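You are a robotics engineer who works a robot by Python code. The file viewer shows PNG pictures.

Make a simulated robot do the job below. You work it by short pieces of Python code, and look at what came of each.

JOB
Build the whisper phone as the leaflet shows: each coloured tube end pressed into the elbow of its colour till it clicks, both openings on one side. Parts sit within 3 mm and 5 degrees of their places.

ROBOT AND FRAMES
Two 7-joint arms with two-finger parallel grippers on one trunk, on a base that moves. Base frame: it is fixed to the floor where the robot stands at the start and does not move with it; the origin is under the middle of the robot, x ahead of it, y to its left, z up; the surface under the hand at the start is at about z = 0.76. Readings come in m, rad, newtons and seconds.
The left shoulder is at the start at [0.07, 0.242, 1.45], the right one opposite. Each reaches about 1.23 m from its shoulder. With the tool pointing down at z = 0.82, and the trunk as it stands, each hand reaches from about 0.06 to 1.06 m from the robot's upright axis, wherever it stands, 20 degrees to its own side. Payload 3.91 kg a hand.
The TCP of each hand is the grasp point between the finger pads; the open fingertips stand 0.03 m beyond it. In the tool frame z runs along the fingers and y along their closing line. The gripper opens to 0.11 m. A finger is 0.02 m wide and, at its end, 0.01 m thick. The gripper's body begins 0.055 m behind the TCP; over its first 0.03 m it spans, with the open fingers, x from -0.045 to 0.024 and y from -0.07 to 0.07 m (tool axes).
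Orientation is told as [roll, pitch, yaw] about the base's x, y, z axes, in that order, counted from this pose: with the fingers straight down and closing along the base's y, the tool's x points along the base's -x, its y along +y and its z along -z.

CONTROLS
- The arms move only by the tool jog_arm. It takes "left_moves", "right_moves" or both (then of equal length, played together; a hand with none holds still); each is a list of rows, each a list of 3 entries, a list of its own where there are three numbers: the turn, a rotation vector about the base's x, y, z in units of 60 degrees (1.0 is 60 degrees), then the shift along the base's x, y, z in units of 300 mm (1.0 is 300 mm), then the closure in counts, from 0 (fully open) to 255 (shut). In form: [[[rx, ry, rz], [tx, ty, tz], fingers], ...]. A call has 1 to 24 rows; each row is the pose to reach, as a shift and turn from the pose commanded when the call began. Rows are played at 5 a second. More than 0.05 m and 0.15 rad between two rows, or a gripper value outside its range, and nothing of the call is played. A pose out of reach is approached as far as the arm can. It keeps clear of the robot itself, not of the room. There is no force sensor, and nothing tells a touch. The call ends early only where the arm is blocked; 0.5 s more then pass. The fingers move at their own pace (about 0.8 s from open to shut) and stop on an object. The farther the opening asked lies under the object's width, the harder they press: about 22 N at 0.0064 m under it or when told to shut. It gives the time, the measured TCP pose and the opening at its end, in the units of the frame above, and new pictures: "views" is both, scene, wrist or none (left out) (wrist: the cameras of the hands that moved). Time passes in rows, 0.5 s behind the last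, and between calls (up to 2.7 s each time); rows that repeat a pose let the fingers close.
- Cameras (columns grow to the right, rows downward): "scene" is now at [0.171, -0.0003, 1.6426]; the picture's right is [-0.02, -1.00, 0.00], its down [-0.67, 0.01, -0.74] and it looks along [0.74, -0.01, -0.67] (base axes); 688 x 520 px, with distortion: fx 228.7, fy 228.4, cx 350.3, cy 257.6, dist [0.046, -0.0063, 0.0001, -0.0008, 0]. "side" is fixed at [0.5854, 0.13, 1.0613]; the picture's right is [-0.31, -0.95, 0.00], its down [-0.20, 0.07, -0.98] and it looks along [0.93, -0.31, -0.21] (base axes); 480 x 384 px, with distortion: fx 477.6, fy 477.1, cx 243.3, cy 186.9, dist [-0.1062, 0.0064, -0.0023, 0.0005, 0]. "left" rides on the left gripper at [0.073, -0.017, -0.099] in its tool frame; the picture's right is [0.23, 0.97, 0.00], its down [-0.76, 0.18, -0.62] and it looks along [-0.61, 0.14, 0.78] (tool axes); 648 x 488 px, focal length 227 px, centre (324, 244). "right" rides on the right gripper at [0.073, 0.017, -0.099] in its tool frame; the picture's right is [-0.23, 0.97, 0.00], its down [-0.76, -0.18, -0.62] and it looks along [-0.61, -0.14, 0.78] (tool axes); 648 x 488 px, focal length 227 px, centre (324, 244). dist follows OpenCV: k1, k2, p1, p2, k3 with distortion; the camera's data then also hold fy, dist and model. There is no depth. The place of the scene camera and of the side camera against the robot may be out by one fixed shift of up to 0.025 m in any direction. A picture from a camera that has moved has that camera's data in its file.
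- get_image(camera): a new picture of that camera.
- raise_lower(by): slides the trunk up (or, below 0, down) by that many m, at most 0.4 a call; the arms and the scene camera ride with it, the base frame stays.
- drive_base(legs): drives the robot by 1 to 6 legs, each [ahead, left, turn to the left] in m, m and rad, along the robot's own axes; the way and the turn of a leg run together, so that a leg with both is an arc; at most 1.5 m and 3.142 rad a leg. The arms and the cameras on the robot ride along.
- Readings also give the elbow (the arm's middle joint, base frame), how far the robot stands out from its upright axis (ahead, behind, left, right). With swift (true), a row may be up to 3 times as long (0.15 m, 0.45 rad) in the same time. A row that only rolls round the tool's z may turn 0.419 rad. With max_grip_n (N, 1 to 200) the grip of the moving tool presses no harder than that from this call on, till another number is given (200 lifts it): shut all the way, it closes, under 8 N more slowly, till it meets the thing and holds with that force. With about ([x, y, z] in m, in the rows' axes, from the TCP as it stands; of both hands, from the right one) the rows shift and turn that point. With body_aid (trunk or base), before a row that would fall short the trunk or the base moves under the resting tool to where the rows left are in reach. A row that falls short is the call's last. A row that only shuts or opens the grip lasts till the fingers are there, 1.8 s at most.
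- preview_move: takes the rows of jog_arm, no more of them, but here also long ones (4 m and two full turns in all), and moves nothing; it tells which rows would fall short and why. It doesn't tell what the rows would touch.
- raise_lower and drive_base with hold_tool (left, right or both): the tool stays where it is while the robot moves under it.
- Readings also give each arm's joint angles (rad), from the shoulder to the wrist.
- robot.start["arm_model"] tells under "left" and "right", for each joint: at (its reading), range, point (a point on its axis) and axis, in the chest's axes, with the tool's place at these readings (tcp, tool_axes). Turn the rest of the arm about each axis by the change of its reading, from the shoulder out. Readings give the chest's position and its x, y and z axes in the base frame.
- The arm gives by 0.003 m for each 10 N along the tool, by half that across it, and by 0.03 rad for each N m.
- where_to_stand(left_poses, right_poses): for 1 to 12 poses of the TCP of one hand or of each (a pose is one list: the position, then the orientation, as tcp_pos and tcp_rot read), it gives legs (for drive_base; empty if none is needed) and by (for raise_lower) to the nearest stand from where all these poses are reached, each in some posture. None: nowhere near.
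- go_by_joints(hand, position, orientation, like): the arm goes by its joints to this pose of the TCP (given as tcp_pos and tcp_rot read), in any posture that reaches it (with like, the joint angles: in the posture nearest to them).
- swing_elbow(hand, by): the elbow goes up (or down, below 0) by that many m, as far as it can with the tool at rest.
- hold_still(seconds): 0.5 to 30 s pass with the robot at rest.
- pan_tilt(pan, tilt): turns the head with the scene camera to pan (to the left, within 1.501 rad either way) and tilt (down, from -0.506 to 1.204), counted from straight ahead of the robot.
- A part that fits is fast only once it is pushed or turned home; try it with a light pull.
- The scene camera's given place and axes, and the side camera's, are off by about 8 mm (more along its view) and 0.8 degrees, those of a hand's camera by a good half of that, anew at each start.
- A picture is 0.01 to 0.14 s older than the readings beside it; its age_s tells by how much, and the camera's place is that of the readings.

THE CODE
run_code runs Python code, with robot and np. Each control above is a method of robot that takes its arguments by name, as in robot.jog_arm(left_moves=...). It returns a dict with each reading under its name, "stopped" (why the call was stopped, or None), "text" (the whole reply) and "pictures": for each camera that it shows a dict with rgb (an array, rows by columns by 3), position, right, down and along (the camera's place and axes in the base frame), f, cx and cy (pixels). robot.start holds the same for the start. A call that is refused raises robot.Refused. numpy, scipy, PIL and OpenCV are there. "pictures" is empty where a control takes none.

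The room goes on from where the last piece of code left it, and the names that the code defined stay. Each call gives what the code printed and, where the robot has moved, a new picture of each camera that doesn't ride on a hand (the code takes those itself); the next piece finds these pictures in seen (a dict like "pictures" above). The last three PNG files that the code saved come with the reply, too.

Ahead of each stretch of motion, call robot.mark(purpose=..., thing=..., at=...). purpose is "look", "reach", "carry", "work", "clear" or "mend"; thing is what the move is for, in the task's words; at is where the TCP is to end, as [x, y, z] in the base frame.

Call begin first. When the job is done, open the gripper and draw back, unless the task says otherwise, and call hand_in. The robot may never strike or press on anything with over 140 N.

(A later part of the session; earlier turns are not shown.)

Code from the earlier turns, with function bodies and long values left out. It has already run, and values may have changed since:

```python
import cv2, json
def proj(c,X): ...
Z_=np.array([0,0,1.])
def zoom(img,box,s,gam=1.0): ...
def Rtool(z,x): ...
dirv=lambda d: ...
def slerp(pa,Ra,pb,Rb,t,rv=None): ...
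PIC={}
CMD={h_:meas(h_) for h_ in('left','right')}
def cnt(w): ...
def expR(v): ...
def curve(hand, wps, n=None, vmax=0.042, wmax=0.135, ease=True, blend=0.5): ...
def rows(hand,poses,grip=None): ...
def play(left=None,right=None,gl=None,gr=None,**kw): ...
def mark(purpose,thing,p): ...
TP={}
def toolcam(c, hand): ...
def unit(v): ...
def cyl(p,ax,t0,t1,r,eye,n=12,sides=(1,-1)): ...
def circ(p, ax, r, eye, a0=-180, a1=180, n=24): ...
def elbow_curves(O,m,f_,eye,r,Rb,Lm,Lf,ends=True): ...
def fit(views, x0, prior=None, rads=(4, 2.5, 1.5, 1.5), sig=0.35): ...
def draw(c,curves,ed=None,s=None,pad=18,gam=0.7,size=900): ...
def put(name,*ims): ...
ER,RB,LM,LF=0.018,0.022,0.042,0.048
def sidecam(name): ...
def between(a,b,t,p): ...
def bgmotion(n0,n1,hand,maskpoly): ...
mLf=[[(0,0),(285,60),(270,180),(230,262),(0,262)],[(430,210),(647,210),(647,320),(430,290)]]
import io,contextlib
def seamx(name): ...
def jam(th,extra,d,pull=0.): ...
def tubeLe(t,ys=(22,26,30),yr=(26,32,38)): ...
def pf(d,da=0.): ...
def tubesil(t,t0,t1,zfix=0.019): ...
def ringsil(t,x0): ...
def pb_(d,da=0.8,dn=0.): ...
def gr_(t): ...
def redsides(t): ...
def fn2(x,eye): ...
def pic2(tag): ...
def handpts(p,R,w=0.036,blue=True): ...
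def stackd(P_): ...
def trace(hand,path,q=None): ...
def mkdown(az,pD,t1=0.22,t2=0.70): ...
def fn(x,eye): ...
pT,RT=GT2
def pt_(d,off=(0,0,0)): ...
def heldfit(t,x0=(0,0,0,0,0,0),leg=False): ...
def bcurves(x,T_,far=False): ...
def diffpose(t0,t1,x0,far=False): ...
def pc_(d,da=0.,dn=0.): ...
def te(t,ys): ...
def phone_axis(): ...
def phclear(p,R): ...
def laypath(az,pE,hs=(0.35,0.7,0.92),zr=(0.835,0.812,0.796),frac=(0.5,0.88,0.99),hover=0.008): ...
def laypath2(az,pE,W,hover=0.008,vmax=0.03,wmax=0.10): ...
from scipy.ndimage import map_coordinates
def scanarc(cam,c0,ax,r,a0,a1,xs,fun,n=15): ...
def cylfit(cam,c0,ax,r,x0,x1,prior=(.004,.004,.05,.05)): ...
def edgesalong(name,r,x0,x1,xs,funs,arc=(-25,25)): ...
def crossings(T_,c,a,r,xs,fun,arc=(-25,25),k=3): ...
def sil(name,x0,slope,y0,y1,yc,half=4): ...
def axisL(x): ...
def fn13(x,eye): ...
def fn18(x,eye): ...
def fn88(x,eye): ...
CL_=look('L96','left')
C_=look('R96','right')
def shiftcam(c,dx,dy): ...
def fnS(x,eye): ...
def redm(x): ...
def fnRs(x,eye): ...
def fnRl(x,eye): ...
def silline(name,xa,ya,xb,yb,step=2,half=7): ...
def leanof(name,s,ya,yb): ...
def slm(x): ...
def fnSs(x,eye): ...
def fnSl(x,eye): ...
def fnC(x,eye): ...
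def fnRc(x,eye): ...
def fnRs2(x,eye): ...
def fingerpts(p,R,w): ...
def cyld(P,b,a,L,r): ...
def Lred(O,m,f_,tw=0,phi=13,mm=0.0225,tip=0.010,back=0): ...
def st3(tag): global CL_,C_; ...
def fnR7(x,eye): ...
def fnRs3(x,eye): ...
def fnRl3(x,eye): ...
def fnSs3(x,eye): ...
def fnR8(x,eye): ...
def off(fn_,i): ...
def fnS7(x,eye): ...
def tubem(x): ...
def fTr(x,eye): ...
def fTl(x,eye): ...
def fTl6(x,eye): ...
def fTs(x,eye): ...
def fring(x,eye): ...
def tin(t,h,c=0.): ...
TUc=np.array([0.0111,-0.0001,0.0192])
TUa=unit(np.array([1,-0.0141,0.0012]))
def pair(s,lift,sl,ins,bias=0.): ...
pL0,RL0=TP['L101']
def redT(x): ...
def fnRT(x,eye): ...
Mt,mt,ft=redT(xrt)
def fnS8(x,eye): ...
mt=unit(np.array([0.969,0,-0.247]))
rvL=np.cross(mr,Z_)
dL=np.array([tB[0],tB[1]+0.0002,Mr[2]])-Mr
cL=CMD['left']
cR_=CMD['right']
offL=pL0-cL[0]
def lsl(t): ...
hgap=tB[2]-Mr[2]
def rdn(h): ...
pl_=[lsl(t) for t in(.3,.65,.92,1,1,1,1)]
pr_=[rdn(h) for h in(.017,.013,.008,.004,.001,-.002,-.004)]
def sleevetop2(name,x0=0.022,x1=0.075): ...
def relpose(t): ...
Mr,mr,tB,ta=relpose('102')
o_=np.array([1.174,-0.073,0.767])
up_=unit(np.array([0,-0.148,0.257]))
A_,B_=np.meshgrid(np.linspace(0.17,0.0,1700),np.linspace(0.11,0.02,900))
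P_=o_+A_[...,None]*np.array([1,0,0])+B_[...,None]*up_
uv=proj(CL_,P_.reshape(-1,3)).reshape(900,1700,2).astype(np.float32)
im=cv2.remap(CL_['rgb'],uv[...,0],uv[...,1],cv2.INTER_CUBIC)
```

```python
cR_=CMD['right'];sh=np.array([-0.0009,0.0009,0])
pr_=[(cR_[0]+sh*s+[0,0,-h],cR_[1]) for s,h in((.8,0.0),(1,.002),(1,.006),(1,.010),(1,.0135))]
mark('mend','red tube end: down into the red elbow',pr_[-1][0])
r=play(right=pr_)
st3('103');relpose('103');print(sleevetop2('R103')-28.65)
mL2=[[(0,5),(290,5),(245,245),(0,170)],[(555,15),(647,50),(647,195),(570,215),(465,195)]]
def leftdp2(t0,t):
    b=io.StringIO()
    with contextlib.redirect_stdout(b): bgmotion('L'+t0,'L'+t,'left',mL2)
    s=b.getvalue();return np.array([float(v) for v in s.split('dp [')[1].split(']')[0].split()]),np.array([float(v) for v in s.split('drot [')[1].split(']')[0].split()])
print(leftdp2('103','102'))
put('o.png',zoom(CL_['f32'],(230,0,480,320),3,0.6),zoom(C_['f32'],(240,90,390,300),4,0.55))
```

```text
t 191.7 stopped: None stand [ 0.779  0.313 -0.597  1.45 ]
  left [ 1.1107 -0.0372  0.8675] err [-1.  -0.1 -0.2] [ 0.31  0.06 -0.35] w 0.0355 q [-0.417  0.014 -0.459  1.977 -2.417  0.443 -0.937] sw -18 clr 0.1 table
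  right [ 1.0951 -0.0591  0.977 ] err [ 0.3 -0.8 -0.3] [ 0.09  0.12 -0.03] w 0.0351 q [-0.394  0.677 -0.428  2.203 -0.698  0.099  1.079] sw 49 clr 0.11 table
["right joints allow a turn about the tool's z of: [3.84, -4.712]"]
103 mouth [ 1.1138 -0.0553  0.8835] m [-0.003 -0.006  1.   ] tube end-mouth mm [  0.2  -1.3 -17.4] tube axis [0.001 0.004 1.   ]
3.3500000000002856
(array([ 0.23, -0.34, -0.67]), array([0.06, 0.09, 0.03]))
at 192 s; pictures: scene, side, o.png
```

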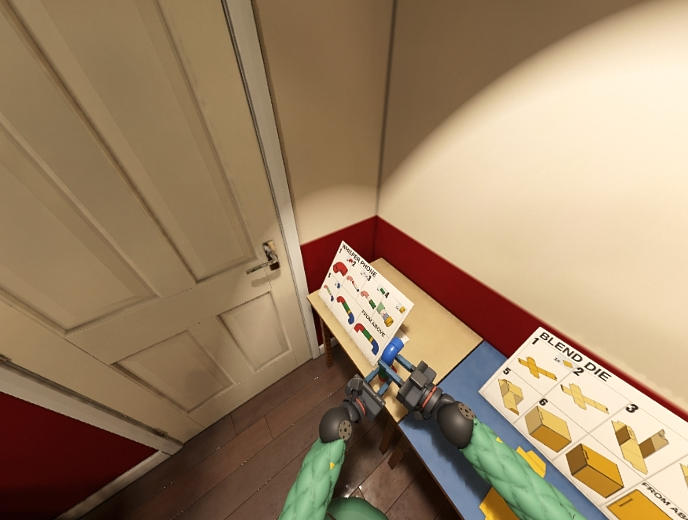

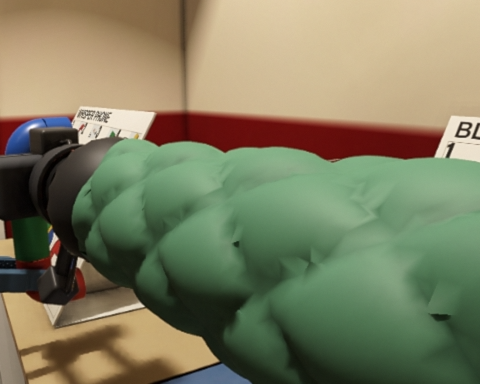

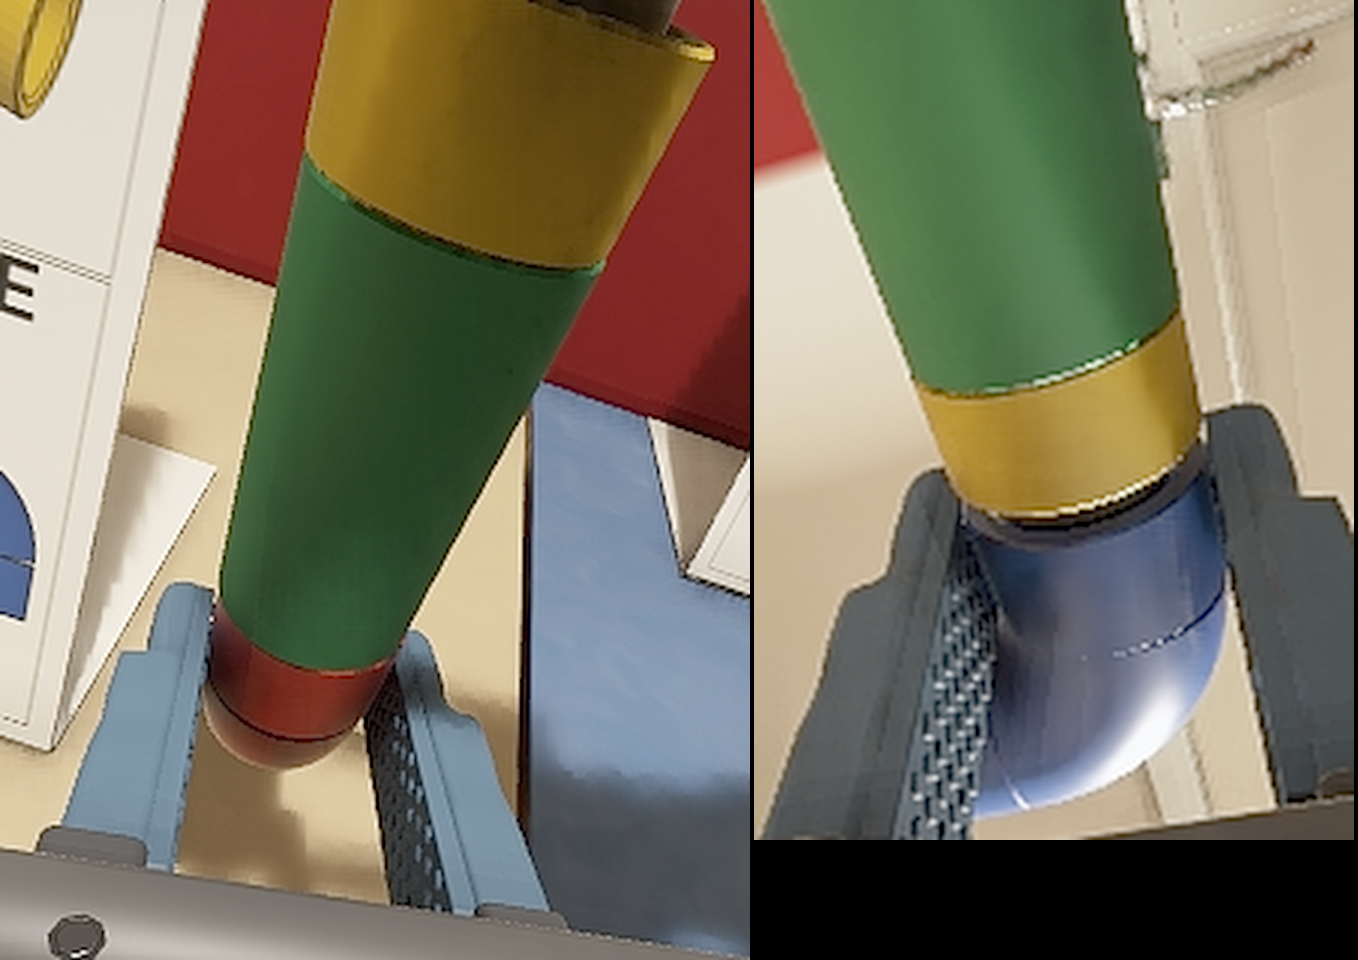

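```python
J0=CMD['right'];eyR=J0[1][:,1];ezR=J0[1][:,2]
mark('mend','blue elbow: feel the clicked joint',J0[0]-0.0045*eyR)
r=play(right=[(J0[0]-0.002*eyR,J0[1]),(J0[0]-0.0045*eyR,J0[1])])
st3('104');relpose('104');print(sleevetop2('R104')-28.65,leftdp2('103','104'))
xb=[0.0011,0.0002,-0.0005,0,0,0]
diffpose('103','104',xb);diffpose('101','103',xb)
def slfit(t):
    T_=toolcam(PIC['R'+t],'right')
    def fn(x,eye): return cyl(np.array([0.06,x[0],0.0187+x[1]]),unit(np.array([1,x[2],x[3]])),-0.024,0.026,0.018,eye,16)
    return fit([(T_,fn,None)],[0,0,0,0],prior=[.005,.002,.06,.02],rads=(8,5,3,1.5))[0]
for t in('103','104'): slfit(t)
put('o.png',zoom(PIC['R103']['f32'],(190,0,390,300),3,0.55),zoom(C_['f32'],(190,0,390,300),3,0.55))
```

```text
t 192.4 stopped: None stand [ 0.78   0.313 -0.598  1.45 ]
  left [ 1.1097 -0.0388  0.8677] err [-2.  -1.7 -0. ] [ 0.3   0.09 -0.35] w 0.0355 q [-0.417  0.012 -0.459  1.974 -2.419  0.445 -0.937] sw -18 clr 0.098 table
  right [ 1.096  -0.0618  0.9769] err [ 0.4  0.9 -0.4] [0.57 0.17 0.2 ] w 0.0351 q [-0.398  0.672 -0.417  2.199 -0.759  0.112  1.15 ] sw 49 clr 0.109 table
["right joints allow a turn about the tool's z of: [3.84, -4.712]"]
104 mouth [ 1.1144 -0.0564  0.8834] m [-0.001 -0.008  1.   ] tube end-mouth mm [  0.4  -1.6 -17.9] tube axis [ 0.002 -0.005  1.   ]
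3.300000000000285 (array([ 0.18, -1.35, -0.29]), array([ 0.07,  0.02, -0.03]))
103 -> 104 72 shift mm [-0.57  0.    0.69] rot deg [-0.01 -0.44  0.23] sd [0.15 0.04 0.19] [0.21 0.13 0.08] rms 0.34
101 -> 103 51 shift mm [ 0.45  0.06 -0.51] rot deg [ 0.25  0.28 -0.03] sd [0.33 0.06 0.4 ] [0.27 0.25 0.1 ] rms 0.55
fit n 36 rms px 0.17 x(mm) [ -0.3   -0.45 -15.07   2.42] sd [ 0.04  0.18  2.28 10.12]
fit n 36 rms px 0.15 x(mm) [  0.21  -0.38 -12.9    0.51] sd [ 0.04  0.18  2.23 10.19]
at 192 s; pictures: scene, side, o.png
```

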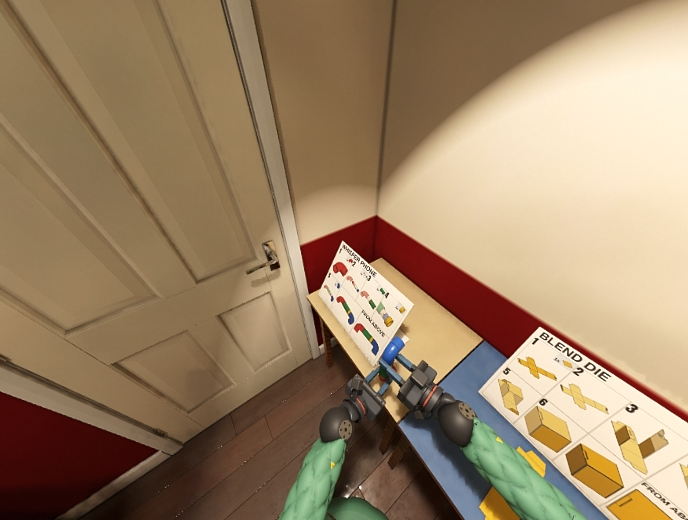

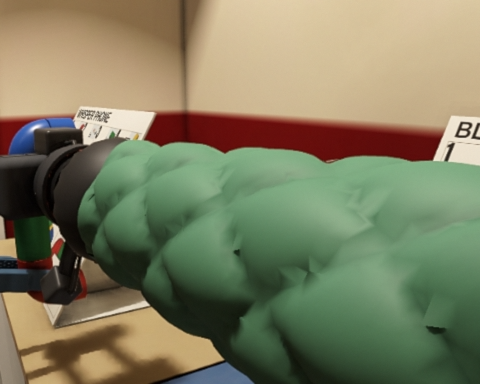

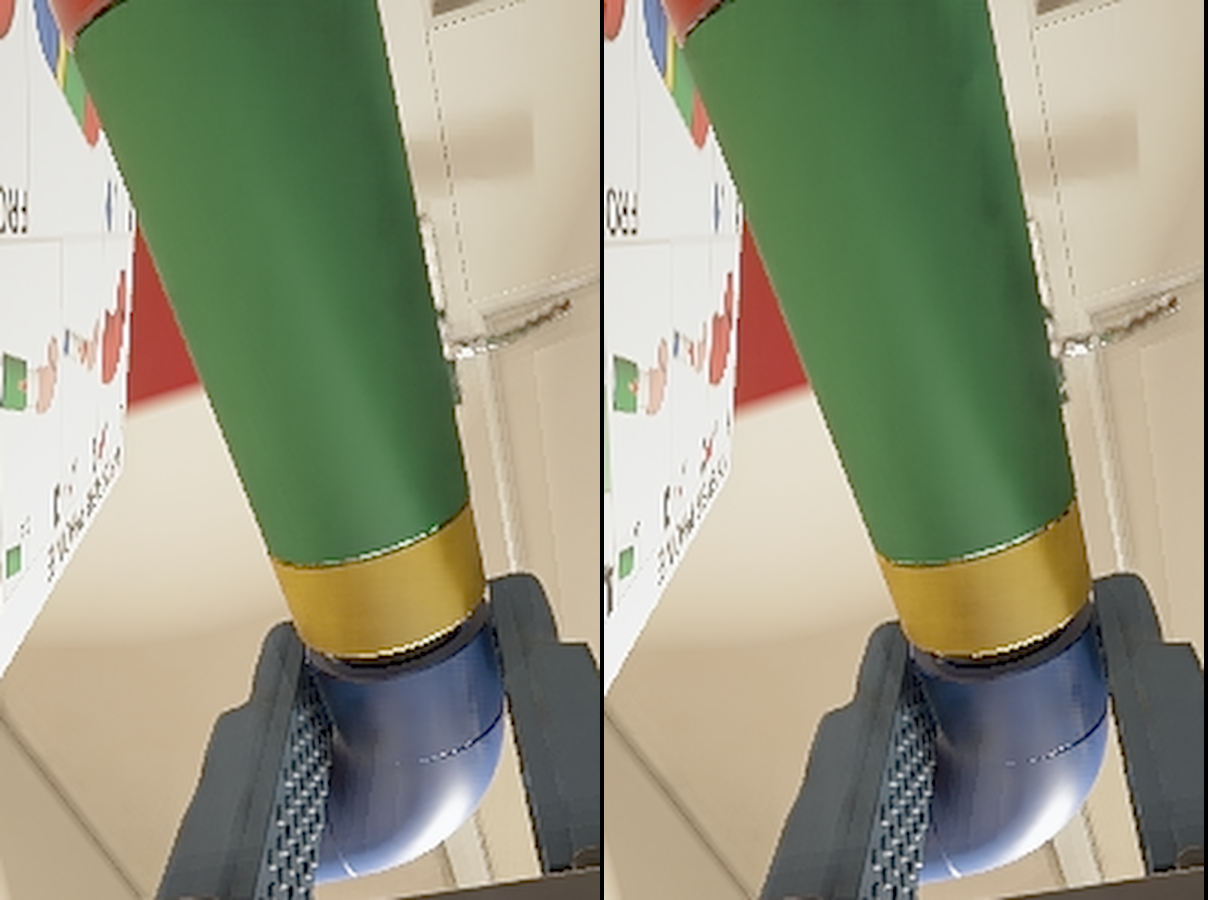

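```python
Mr,mr,tB,ta=relpose('103');Cj2=Mr-0.008*Z_-(TP['R103'][0]-J0[0])
def jam2(th,extra,pull=0.,dn=0.):
    Q=expR(np.radians(th)*eyR);return Cj2+Q@(J0[0]+pull*1e-3*Z_-Cj2)+extra*1e-3*ezR+dn*1e-3*eyR,Q@J0[1]
print(np.round(jam2(7,2.8)[0]-J0[0],4))
mark('mend','blue elbow: draw it off the tube',jam2(7,2.8,8)[0])
r=play(right=[jam2(1.5,0,0,-2.5),jam2(3.5,0.3,0,-0.5),jam2(5.5,1.4,0,0.3),jam2(7,2.8,0,0.5)])
st3('105');relpose('105');dp,dr=leftdp2('103','105');print(sleevetop2('R105')-28.65,dp,dr,'M',np.radians(dr)/0.03)
put('o.png',zoom(CL_['f32'],(230,0,480,320),3,0.6),zoom(C_['f32'],(240,90,390,300),4,0.55))
```

```text
103 mouth [ 1.1138 -0.0553  0.8835] m [-0.003 -0.006  1.   ] tube end-mouth mm [  0.2  -1.3 -17.4] tube axis [0.001 0.004 1.   ]
[0.0151 0.0026 0.0016]
t 193.6 stopped: None stand [ 0.78   0.312 -0.598  1.451]
  left [ 1.1108 -0.0371  0.8677] err [-0.9 -0.  -0. ] [-0.18  0.92  0.22] w 0.0355 q [-0.419  0.012 -0.457  1.976 -2.405  0.435 -0.932] sw -18 clr 0.101 table
  right [ 1.1105 -0.0568  0.9787] err [ 0.6 -1.6 -0.2] [-0.31 -0.27 -0.21] w 0.035 q [-0.232  0.831 -0.634  2.239 -0.717 -0.124  1.189] sw 59 clr 0.125 table
["right joints allow a turn about the tool's z of: [4.189, -5.061]"]
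105 mouth [ 1.1156 -0.0548  0.8841] m [0.013 0.002 1.   ] tube end-mouth mm [  0.   -1.9 -17.8] tube axis [0.114 0.031 0.993]
2.200000000000255 [1.59 0.09 0.22] [-0.52  0.86  0.53] M [-0.30252374  0.50032772  0.3083415 ]
at 194 s; pictures: scene, side, o.png
```

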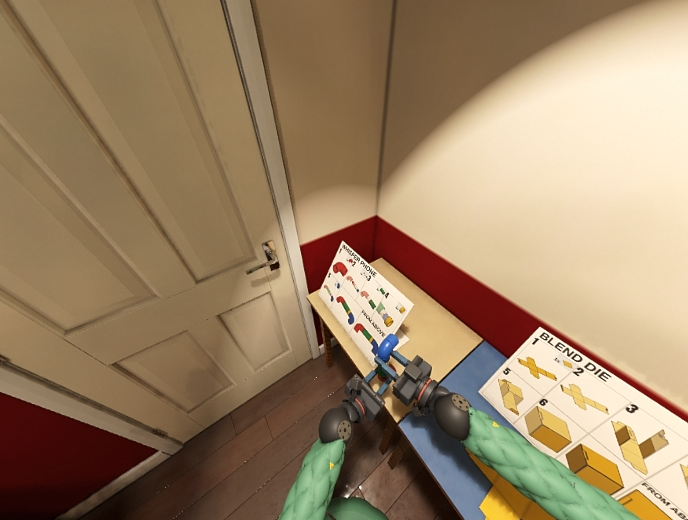

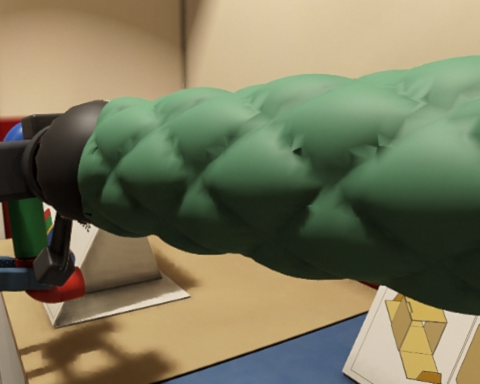

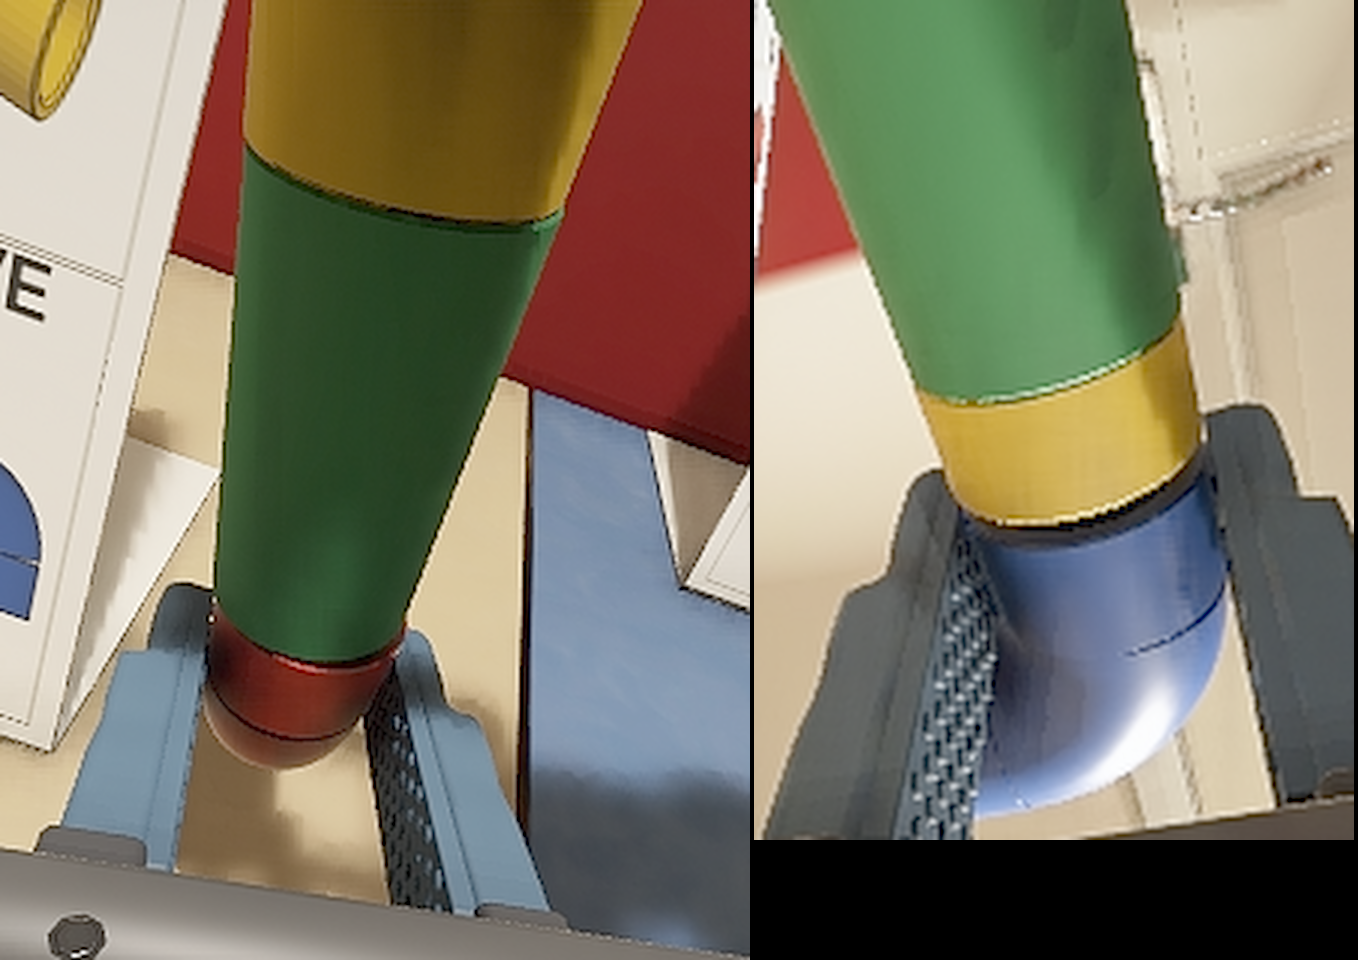

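```python
Jc=CMD['right'];upj=-(Jc[1]@TUa)
r=play(right=[(Jc[0]+upj*h,Jc[1]) for h in(.003,.006,.0085)])
st3('106');relpose('106');dp,dr=leftdp2('103','106');print(sleevetop2('R106')-28.65,seamx('R106'),dp,dr,'M',np.radians(dr)/0.03)
put('o.png',zoom(CL_['f32'],(230,0,480,320),3,0.6),zoom(C_['f32'],(240,90,390,300),4,0.55))
```

```text
t 194.6 stopped: None stand [ 0.78   0.312 -0.598  1.451]
  left [ 1.1105 -0.0376  0.8681] err [-1.2 -0.5  0.4] [-0.24  0.7   0.14] w 0.0355 q [-0.417  0.016 -0.459  1.976 -2.403  0.435 -0.935] sw -17 clr 0.101 table
  right [ 1.1095 -0.057   0.9868] err [-1.4 -2.1 -0.5] [ 0.02  0.05 -0.06] w 0.035 q [-0.211  0.85  -0.654  2.255 -0.696 -0.145  1.19 ] sw 60 clr 0.132 leaf
["right joints allow a turn about the tool's z of: [4.189, -5.061]"]
106 mouth [ 1.1152 -0.0551  0.8846] m [0.009 0.003 1.   ] tube end-mouth mm [ -0.4  -1.1 -10.3] tube axis [0.119 0.026 0.993]
10.05000000000048 -9.450000000000028 [ 1.37 -0.36  0.78] [-0.59  0.66  0.36] M [-0.34324809  0.38397244  0.20943951]
at 195 s; pictures: scene, side, o.png
```

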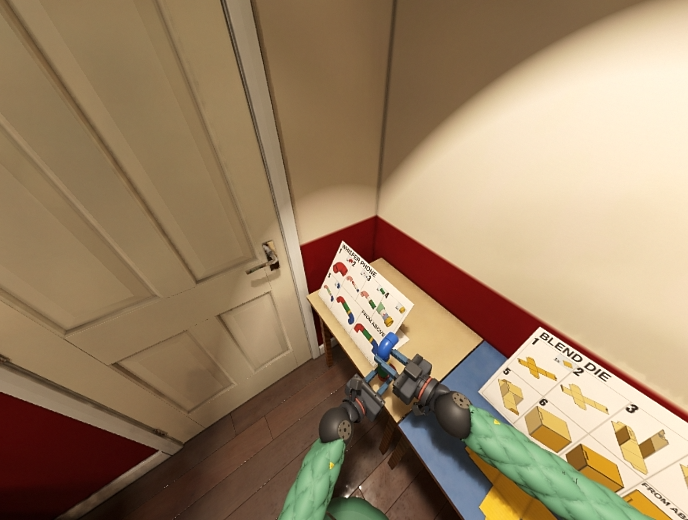

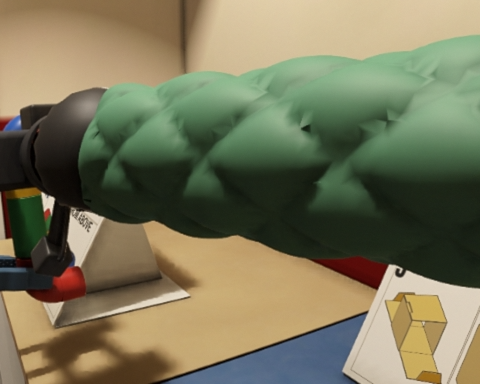

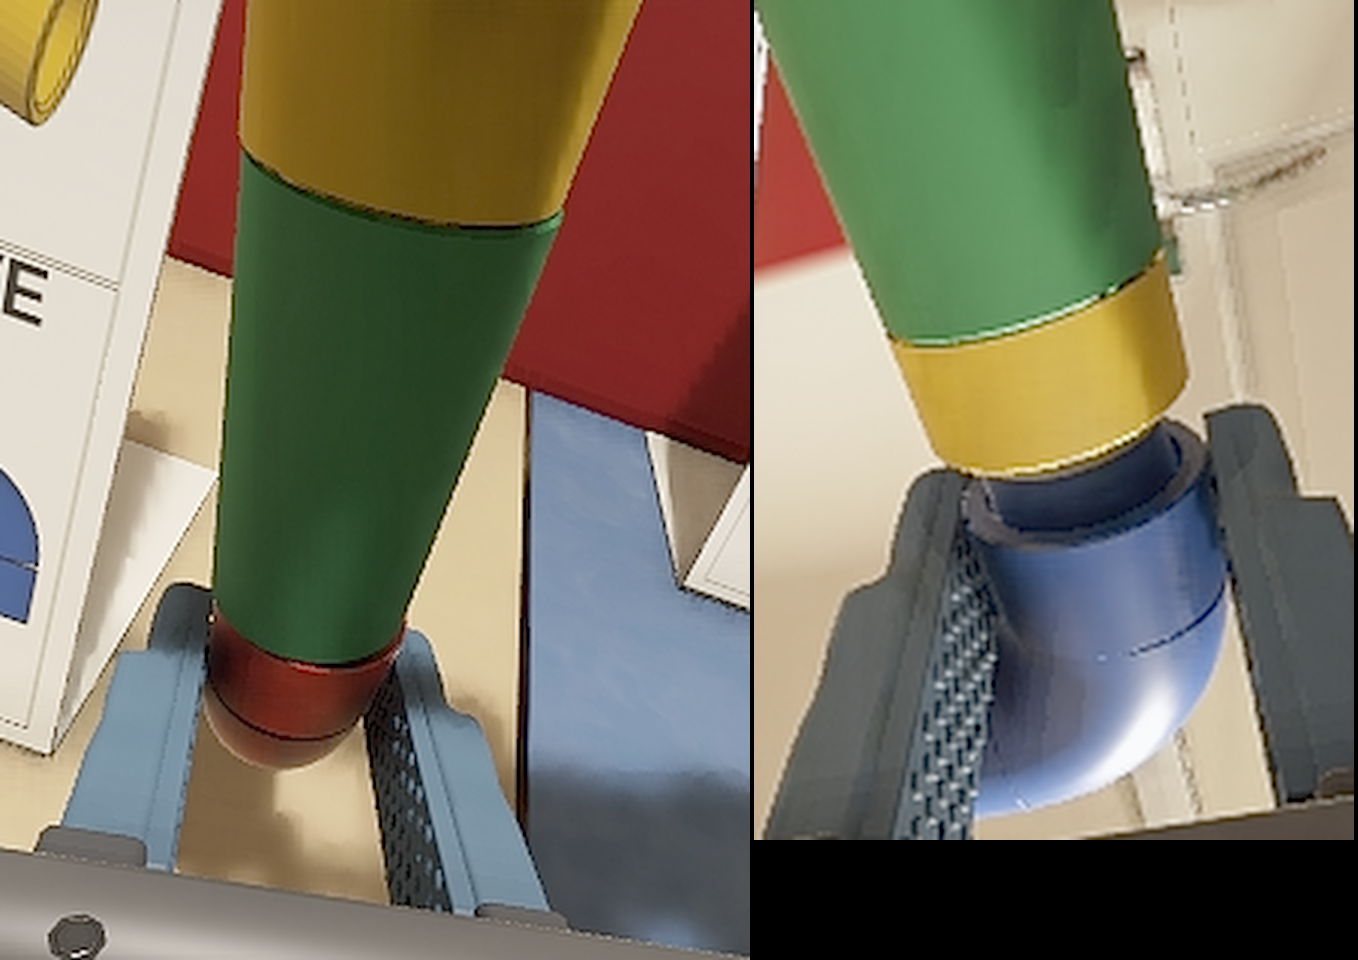

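```python
Jc=CMD['right'];up0=J0[0]+np.array([0,0,0.0085])
pre2=[(Jc[0]*(1-t)+up0*t+[0,0,0.001*t],slerp(*Jc,up0,J0[1],t)[1]) for t in(.3,.7,1)]+[(up0+[0,0,h],J0[1]) for h in(0.008,0.02)]
A1=pre2[-1];pD2=np.array([1.07,-0.255,0.7972]);RD2=Rtool([0,0,-1],dirv(138))
sv=CMD['right'];CMD['right']=A1
mid=curve('right',[between(A1,(pD2,RD2),0.22,[1.088,-0.125,1.012]),between(A1,(pD2,RD2),0.70,[1.079,pD2[1]+0.01,0.95]),(pD2+[0,0,0.06],RD2),(pD2,RD2)],blend=0.35);CMD['right']=sv
pth=pre2+mid;print(len(pth));trace('right',pth)
Lp=handpts(*CMD['left'],0.036,False)
print([round(stackd(handpts(*x_))*1e3) for x_ in pth]);print([round(np.linalg.norm(Lp[:,None]-handpts(*x_)[None],axis=2).min()*1e3) for x_ in pth])
print(robot.preview_move(right_moves=rows('right',pth))['text'][:200])
```

```text
21
[(57, 125, 'ta'), (52, 119, 'ta'), (49, 115, 'ta'), (50, 122, 'ta'), (51, 134, 'ta'), (56, 140, 'ta'), (65, 139, 'le'), (74, 137, 'le'), (80, 117, 'wa'), (83, 95, 'wa'), (85, 80, 'wa'), (86, 69, 'wa'), (86, 61, 'wa'), (86, 54, 'wa'), (86, 51, 'wa'), (84, 50, 'wa'), (83, 52, 'wa'), (82, 47, 'le'), (81, 49, 'le'), (81, 59, 'le'), (81, 65, 'le')] [ 0.47  0.94 -1.13  1.88  0.84 -1.29  1.03]
[0, 0, 1, 4, 12, 12, 9, 14, 28, 43, 60, 79, 86, 93, 100, 103, 103, 106, 93, 79, 75]
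[27, 32, 35, 35, 34, 39, 52, 69, 86, 99, 113, 122, 128, 137, 145, 146, 137, 127, 117, 111, 107]
every row is in reach
at 195 s; pictures: scene, side
```

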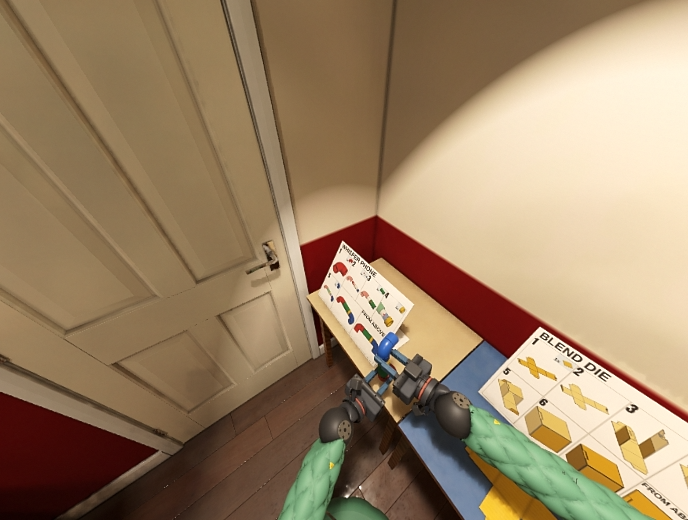

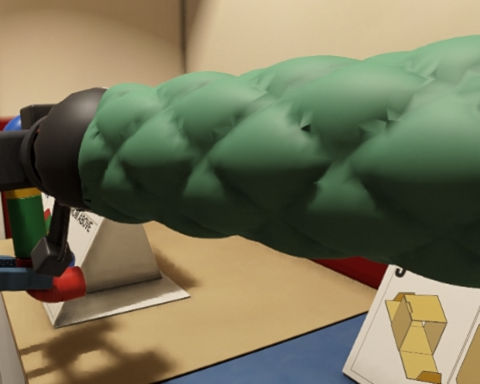

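```python
pre2=pre2[:3]+[(up0+[0,0,h],J0[1]) for h in(0.010,0.025)];A1=pre2[-1]
sv=CMD['right'];CMD['right']=A1
mid=curve('right',[between(A1,(pD2,RD2),0.22,[1.088,-0.125,1.018]),between(A1,(pD2,RD2),0.70,[1.079,pD2[1]+0.01,0.95]),(pD2+[0,0,0.06],RD2),(pD2,RD2)],blend=0.35);CMD['right']=sv
pth=pre2+mid;print(len(pth),[round(stackd(handpts(*x_))*1e3) for x_ in pth[:10]])
mark('mend','blue elbow: lay it on the table for now',pD2)
r=play(right=pth)
st3('107');print(TP['R107'][0],leftdp2('103','107'))
put('o.png',zoom(CL_['f32'],(230,0,480,320),3,0.6),zoom(C_['f32'],(240,150,400,310),4,0.6),zoom(PIC['D107']['f32'],(0,130,240,384),2,0.7))
```

```text
21 [0, 0, 1, 5, 17, 16, 14, 18, 31, 44]
t 199.1 stopped: None stand [ 0.781  0.311 -0.597  1.45 ]
  left [ 1.1084 -0.0379  0.8692] err [-3.3 -0.8  1.5] [ 0.   -0.19 -0.09] w 0.0355 q [-0.421  0.017 -0.463  1.979 -2.412  0.431 -0.942] sw -18 clr 0.1 table
  right [ 1.0701 -0.2559  0.7985] err [ 0.1 -0.9  1.3] [-0.05  0.12 -0.06] w 0.035 q [ 0.44   0.941 -1.087  1.89   0.829 -1.311  1.025] sw 79 clr 0.065 leaf
["right joints allow a turn about the tool's z of: [3.142, -4.538]"]
[ 1.07071333 -0.25601677  0.79799167] (array([ 0.21, -0.58,  0.43]), array([-0.24, -0.21,  0.14]))
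at 199 s; pictures: scene, side, o.png
```

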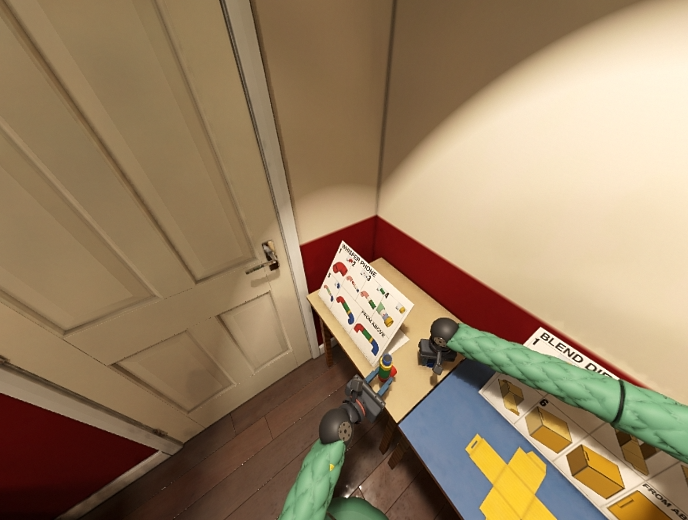

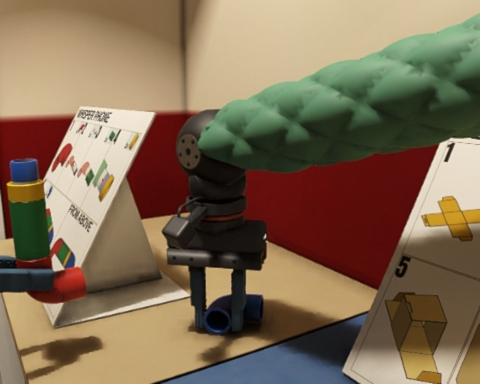

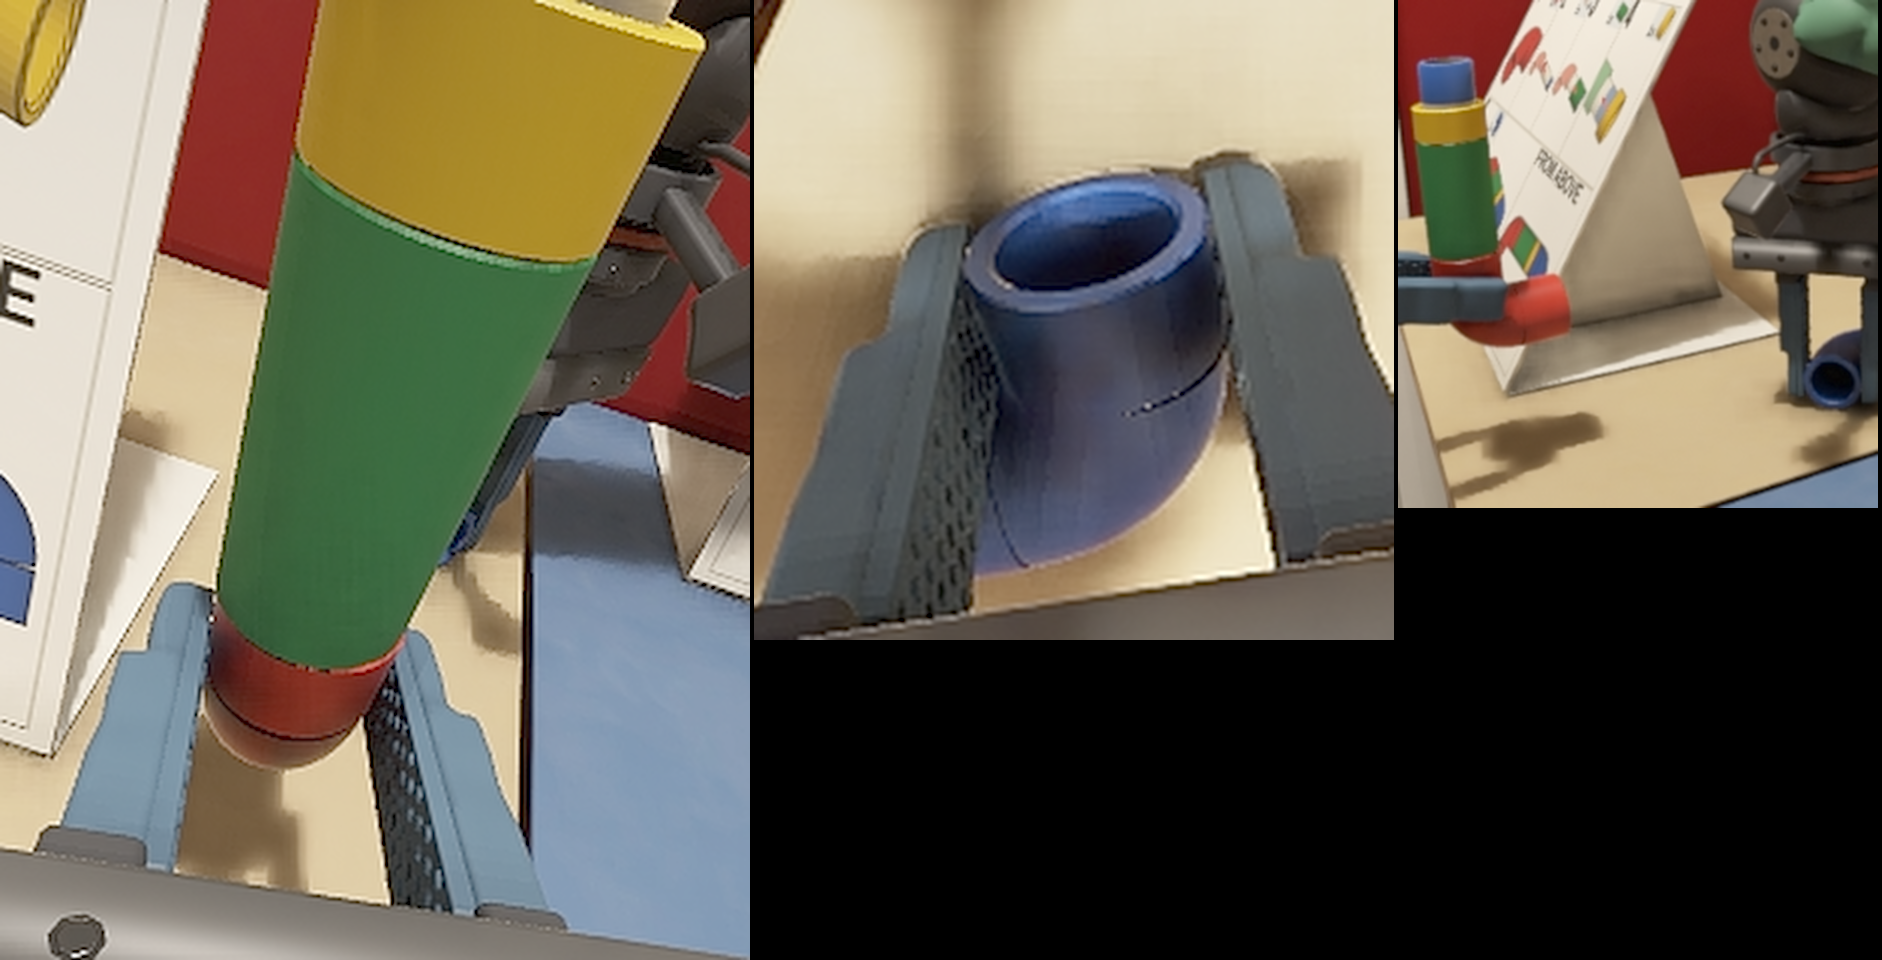

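```python
Mr=TP['L107'][0]+TP['L107'][1]@Mt;print(Mr,pT,RT[:,2],TP['R85'][0],TP['R86'][0])
top=np.array([Mr[0]+0.001,Mr[1],Mr[2]+0.1015])
gT=np.array([1.1127,-0.0578,0.9974])+np.array([top[0]-1.1142,top[1]+0.0585,top[2]-0.9843]);print(gT)
hov=(gT+[0,0,0.033]-0.033*np.array([RT[0,2],RT[1,2],0]),RT)
B0=(pD2-[0,0,0.0007],RD2);sv=CMD['right'];CMD['right']=B0
mid=curve('right',[(pD2+[0,0,0.07],RD2),between(B0,hov,0.5,[1.078,-0.2,1.0]),between(B0,hov,0.95,hov[0]+[-0.006,-0.025,0.018]),hov],blend=0.4);CMD['right']=sv
pth=[B0,B0]+mid;print(len(pth));trace('right',pth)
print([round(stackd(handpts(*x_,0.05,False))*1e3) for x_ in pth]);print([round(np.linalg.norm(Lp[:,None]-handpts(*x_,0.05,False)[None],axis=2).min()*1e3) for x_ in pth+[(gT,RT)]])
print(robot.preview_move(right_moves=rows('right',pth+[(gT,RT)]))['text'][:200])
mark('reach','tube: take its top to press the red end home',gT)
r=play(right=pth,gr=[255]+[cnt(0.05)]*(len(pth)-1))
st3('108')
put('o.png',zoom(CL_['f32'],(230,0,480,320),3,0.6),zoom(C_['f32'],(240,90,400,260),4,0.6),zoom(PIC['D108']['f32'],(0,130,240,384),2,0.7))
```

```text
[ 1.11299636 -0.05523385  0.88440964] [ 1.1121341  -0.05774803  0.99772113] [ 0.08189961 -0.02980902 -0.9961947 ] [ 1.11274038 -0.05784297  0.99737767] [ 1.11222263 -0.05672083  0.99246374]
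[ 1.11249636 -0.05453385  0.99900964]
13
[(79, 65, 'le'), (79, 65, 'le'), (79, 60, 'le'), (79, 48, 'le'), (78, 36, 'le'), (78, 33, 'le'), (77, 41, 'le'), (75, 46, 'wa'), (73, 47, 'wa'), (70, 51, 'wa'), (67, 59, 'wa'), (65, 68, 'wa'), (64, 72, 'bl')] [ 0.64  0.78 -1.14  2.35  0.85 -1.75  1.1 ]
[75, 75, 78, 90, 100, 88, 83, 83, 58, 31, 19, 27, 23]
[107, 107, 110, 116, 124, 124, 120, 123, 125, 116, 85, 59, 43, 39]
every row is in reach
t 202.3 stopped: None stand [ 0.781  0.311 -0.598  1.45 ]
  left [ 1.1084 -0.0381  0.8692] err [-3.3 -1.   1.5] [ 0.06 -0.18 -0.15] w 0.0355 q [-0.421  0.016 -0.463  1.979 -2.417  0.433 -0.942] sw -18 clr 0.099 table
  right [ 1.1115 -0.0526  1.0338] err [1.7 1.  1.8] [-0.2   0.27 -0.14] w 0.0498 q [ 0.656  0.78  -1.152  2.372  0.85  -1.765  1.115] sw 64 clr 0.072 wall
["right joints allow a turn about the tool's z of: [2.094, -4.712]"]
at 202 s; pictures: scene, side, o.png
```

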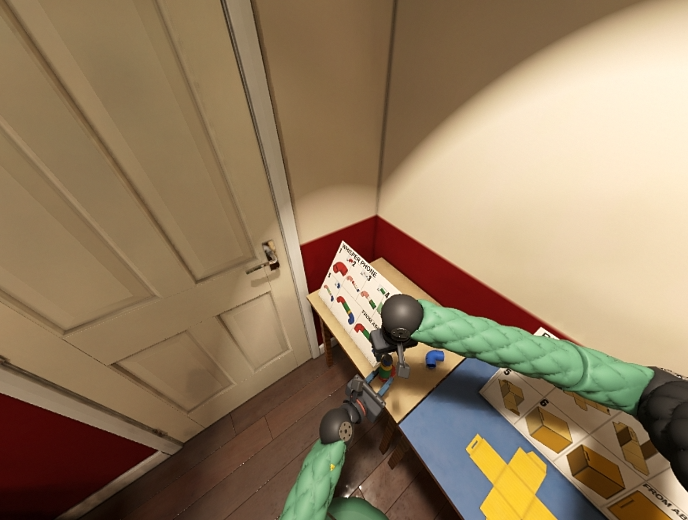

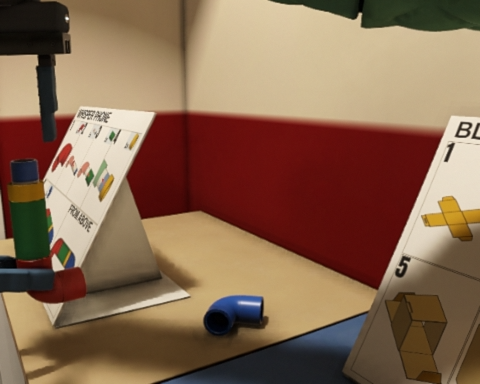

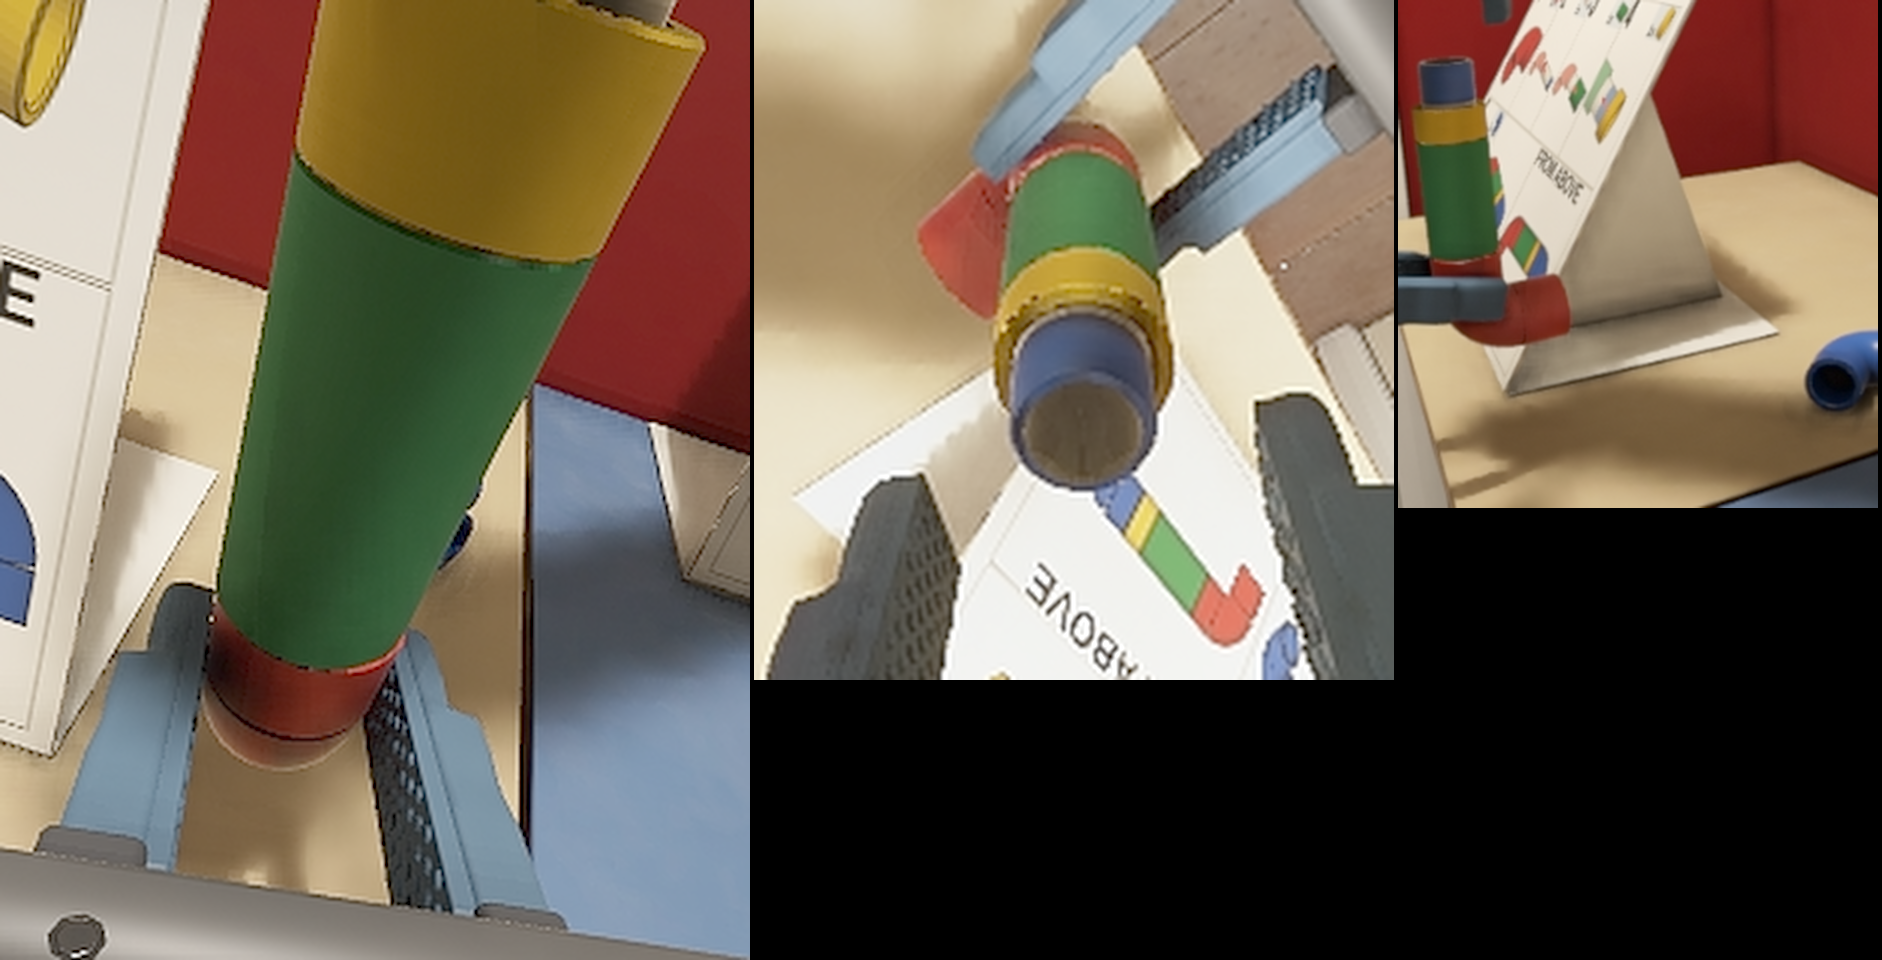

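```python
CR8=C_;CL8_=CL_;SD8=shiftcam(sidecam('D108'),0.00673,0.00439);pL_,RL_=TP['L108'];Mr=pL_+RL_@Mt
def ftop(x,eye):
    c=top+x[:3];a=unit(c-(Mr+x[3]*np.array([1,0,0])+x[4]*np.array([0,1,0])))
    return circ(c,a,0.0133,eye,95,265,14)+cyl(c,a,-0.017,-0.002,0.0135,eye,6)+circ(c,a,0.0107,eye,100,260,10)+cyl(c,a,-0.09,-0.045,0.018,eye,10)
def ftopS(x,eye):
    c=top+x[:3]+x[5]*np.array([0,1,0])+x[6]*Z_;a=unit(top+x[:3]-Mr);return cyl(c,a,-0.017,-0.002,0.0135,eye,6)+circ(c,a,0.0133,eye,110,250,10)
x,ED=fit([(CR8,ftop,None),(SD8,ftopS,None)],np.zeros(7),prior=[.004,.004,.002,.003,.003,.002,.002],rads=(4,2.5,1.5));topm=top+x[:3];print('top',topm,'mouth by left',Mr,'mouth by right',Mr+[x[3],x[4],0])
i1=draw(CR8,ftop(x,CR8['position']),ED[0],s=6);xtop=x
def fred(x,eye):
    Q=expR(x[3:6]);m=Q@Z_;f_=Q@dirv(-80);O=Mr+x[:3]-0.042*m;return O,m,f_
def fredR(x,eye):
    O,m,f_=fred(x,eye);S=cyl(O,f_,0.032,0.046,0.018,eye,5);return [min(S,key=lambda c_:c_[:,0].mean())]+[c_ for c_ in circ(O+0.0478*f_,f_,0.018,eye,-75,75,12)]+circ(O+0.042*m,m,0.018,eye,-40,40,8)
def fredS(x,eye):
    O,m,f_=fred(x,eye);O=O+x[6]*np.array([0,1,0])+x[7]*Z_;S=elbow_curves(O,m,f_,eye,0.018,0.022,0.042,0.048)
    return [S[0][:9],min(S[3:5],key=lambda c_:c_[:,2].mean()),max(S[3:5],key=lambda c_:c_[:,2].mean())[3:],S[6]]+circ(O+0.042*m,m,0.018,eye,-60,60,8)
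x,ED=fit([(CR8,fredR,None),(SD8,fredS,None)],[xtop[3],xtop[4],0,0,0,0,0,0],prior=[.001,.001,.001,.02,.02,.08,.002,.002],rads=(3,2,1.5))
O_,m_,f_=fred(x,None);print('red m',m_,'f',f_,'az',np.degrees(np.arctan2(f_[1],f_[0])),'tool z az',np.degrees(np.arctan2(RL_[1,2],RL_[0,2])),'in tool',RL_.T@m_,RL_.T@f_)
put('o.png',i1,draw(CR8,fredR(x,CR8['position']),ED[0],s=8),draw(SD8,fredS(x,SD8['position']),ED[1],s=6))
```

```text
fit n 76 rms px 0.35 x(mm) [ 0.5  -2.42 -1.21 -0.91 -1.08  0.62 -1.23] sd [0.49 0.32 0.71 0.55 0.37 0.27 0.7 ]
top [ 1.11449322 -0.05765871  0.98469663] mouth by left [ 1.11299666 -0.05544637  0.88439677] mouth by right [ 1.11208984 -0.05652375  0.88439677]
fit n 74 rms px 0.32 x(mm) [ -0.87  -2.69  -0.21  21.52   9.89 -27.26   1.12  -1.4 ] sd [ 0.26  0.27  0.77  4.11  8.25 12.12  0.29  0.7 ]
red m [ 0.00959541 -0.02165286  0.9997195 ] f [ 0.14663005 -0.98892799 -0.0228265 ] az -81.56610319825373 tool z az -78.59212831288468 in tool [ 0.97447482 -0.01195898 -0.22417808] [0.22449655 0.0502953  0.97317608]
at 202 s; pictures: o.png
```

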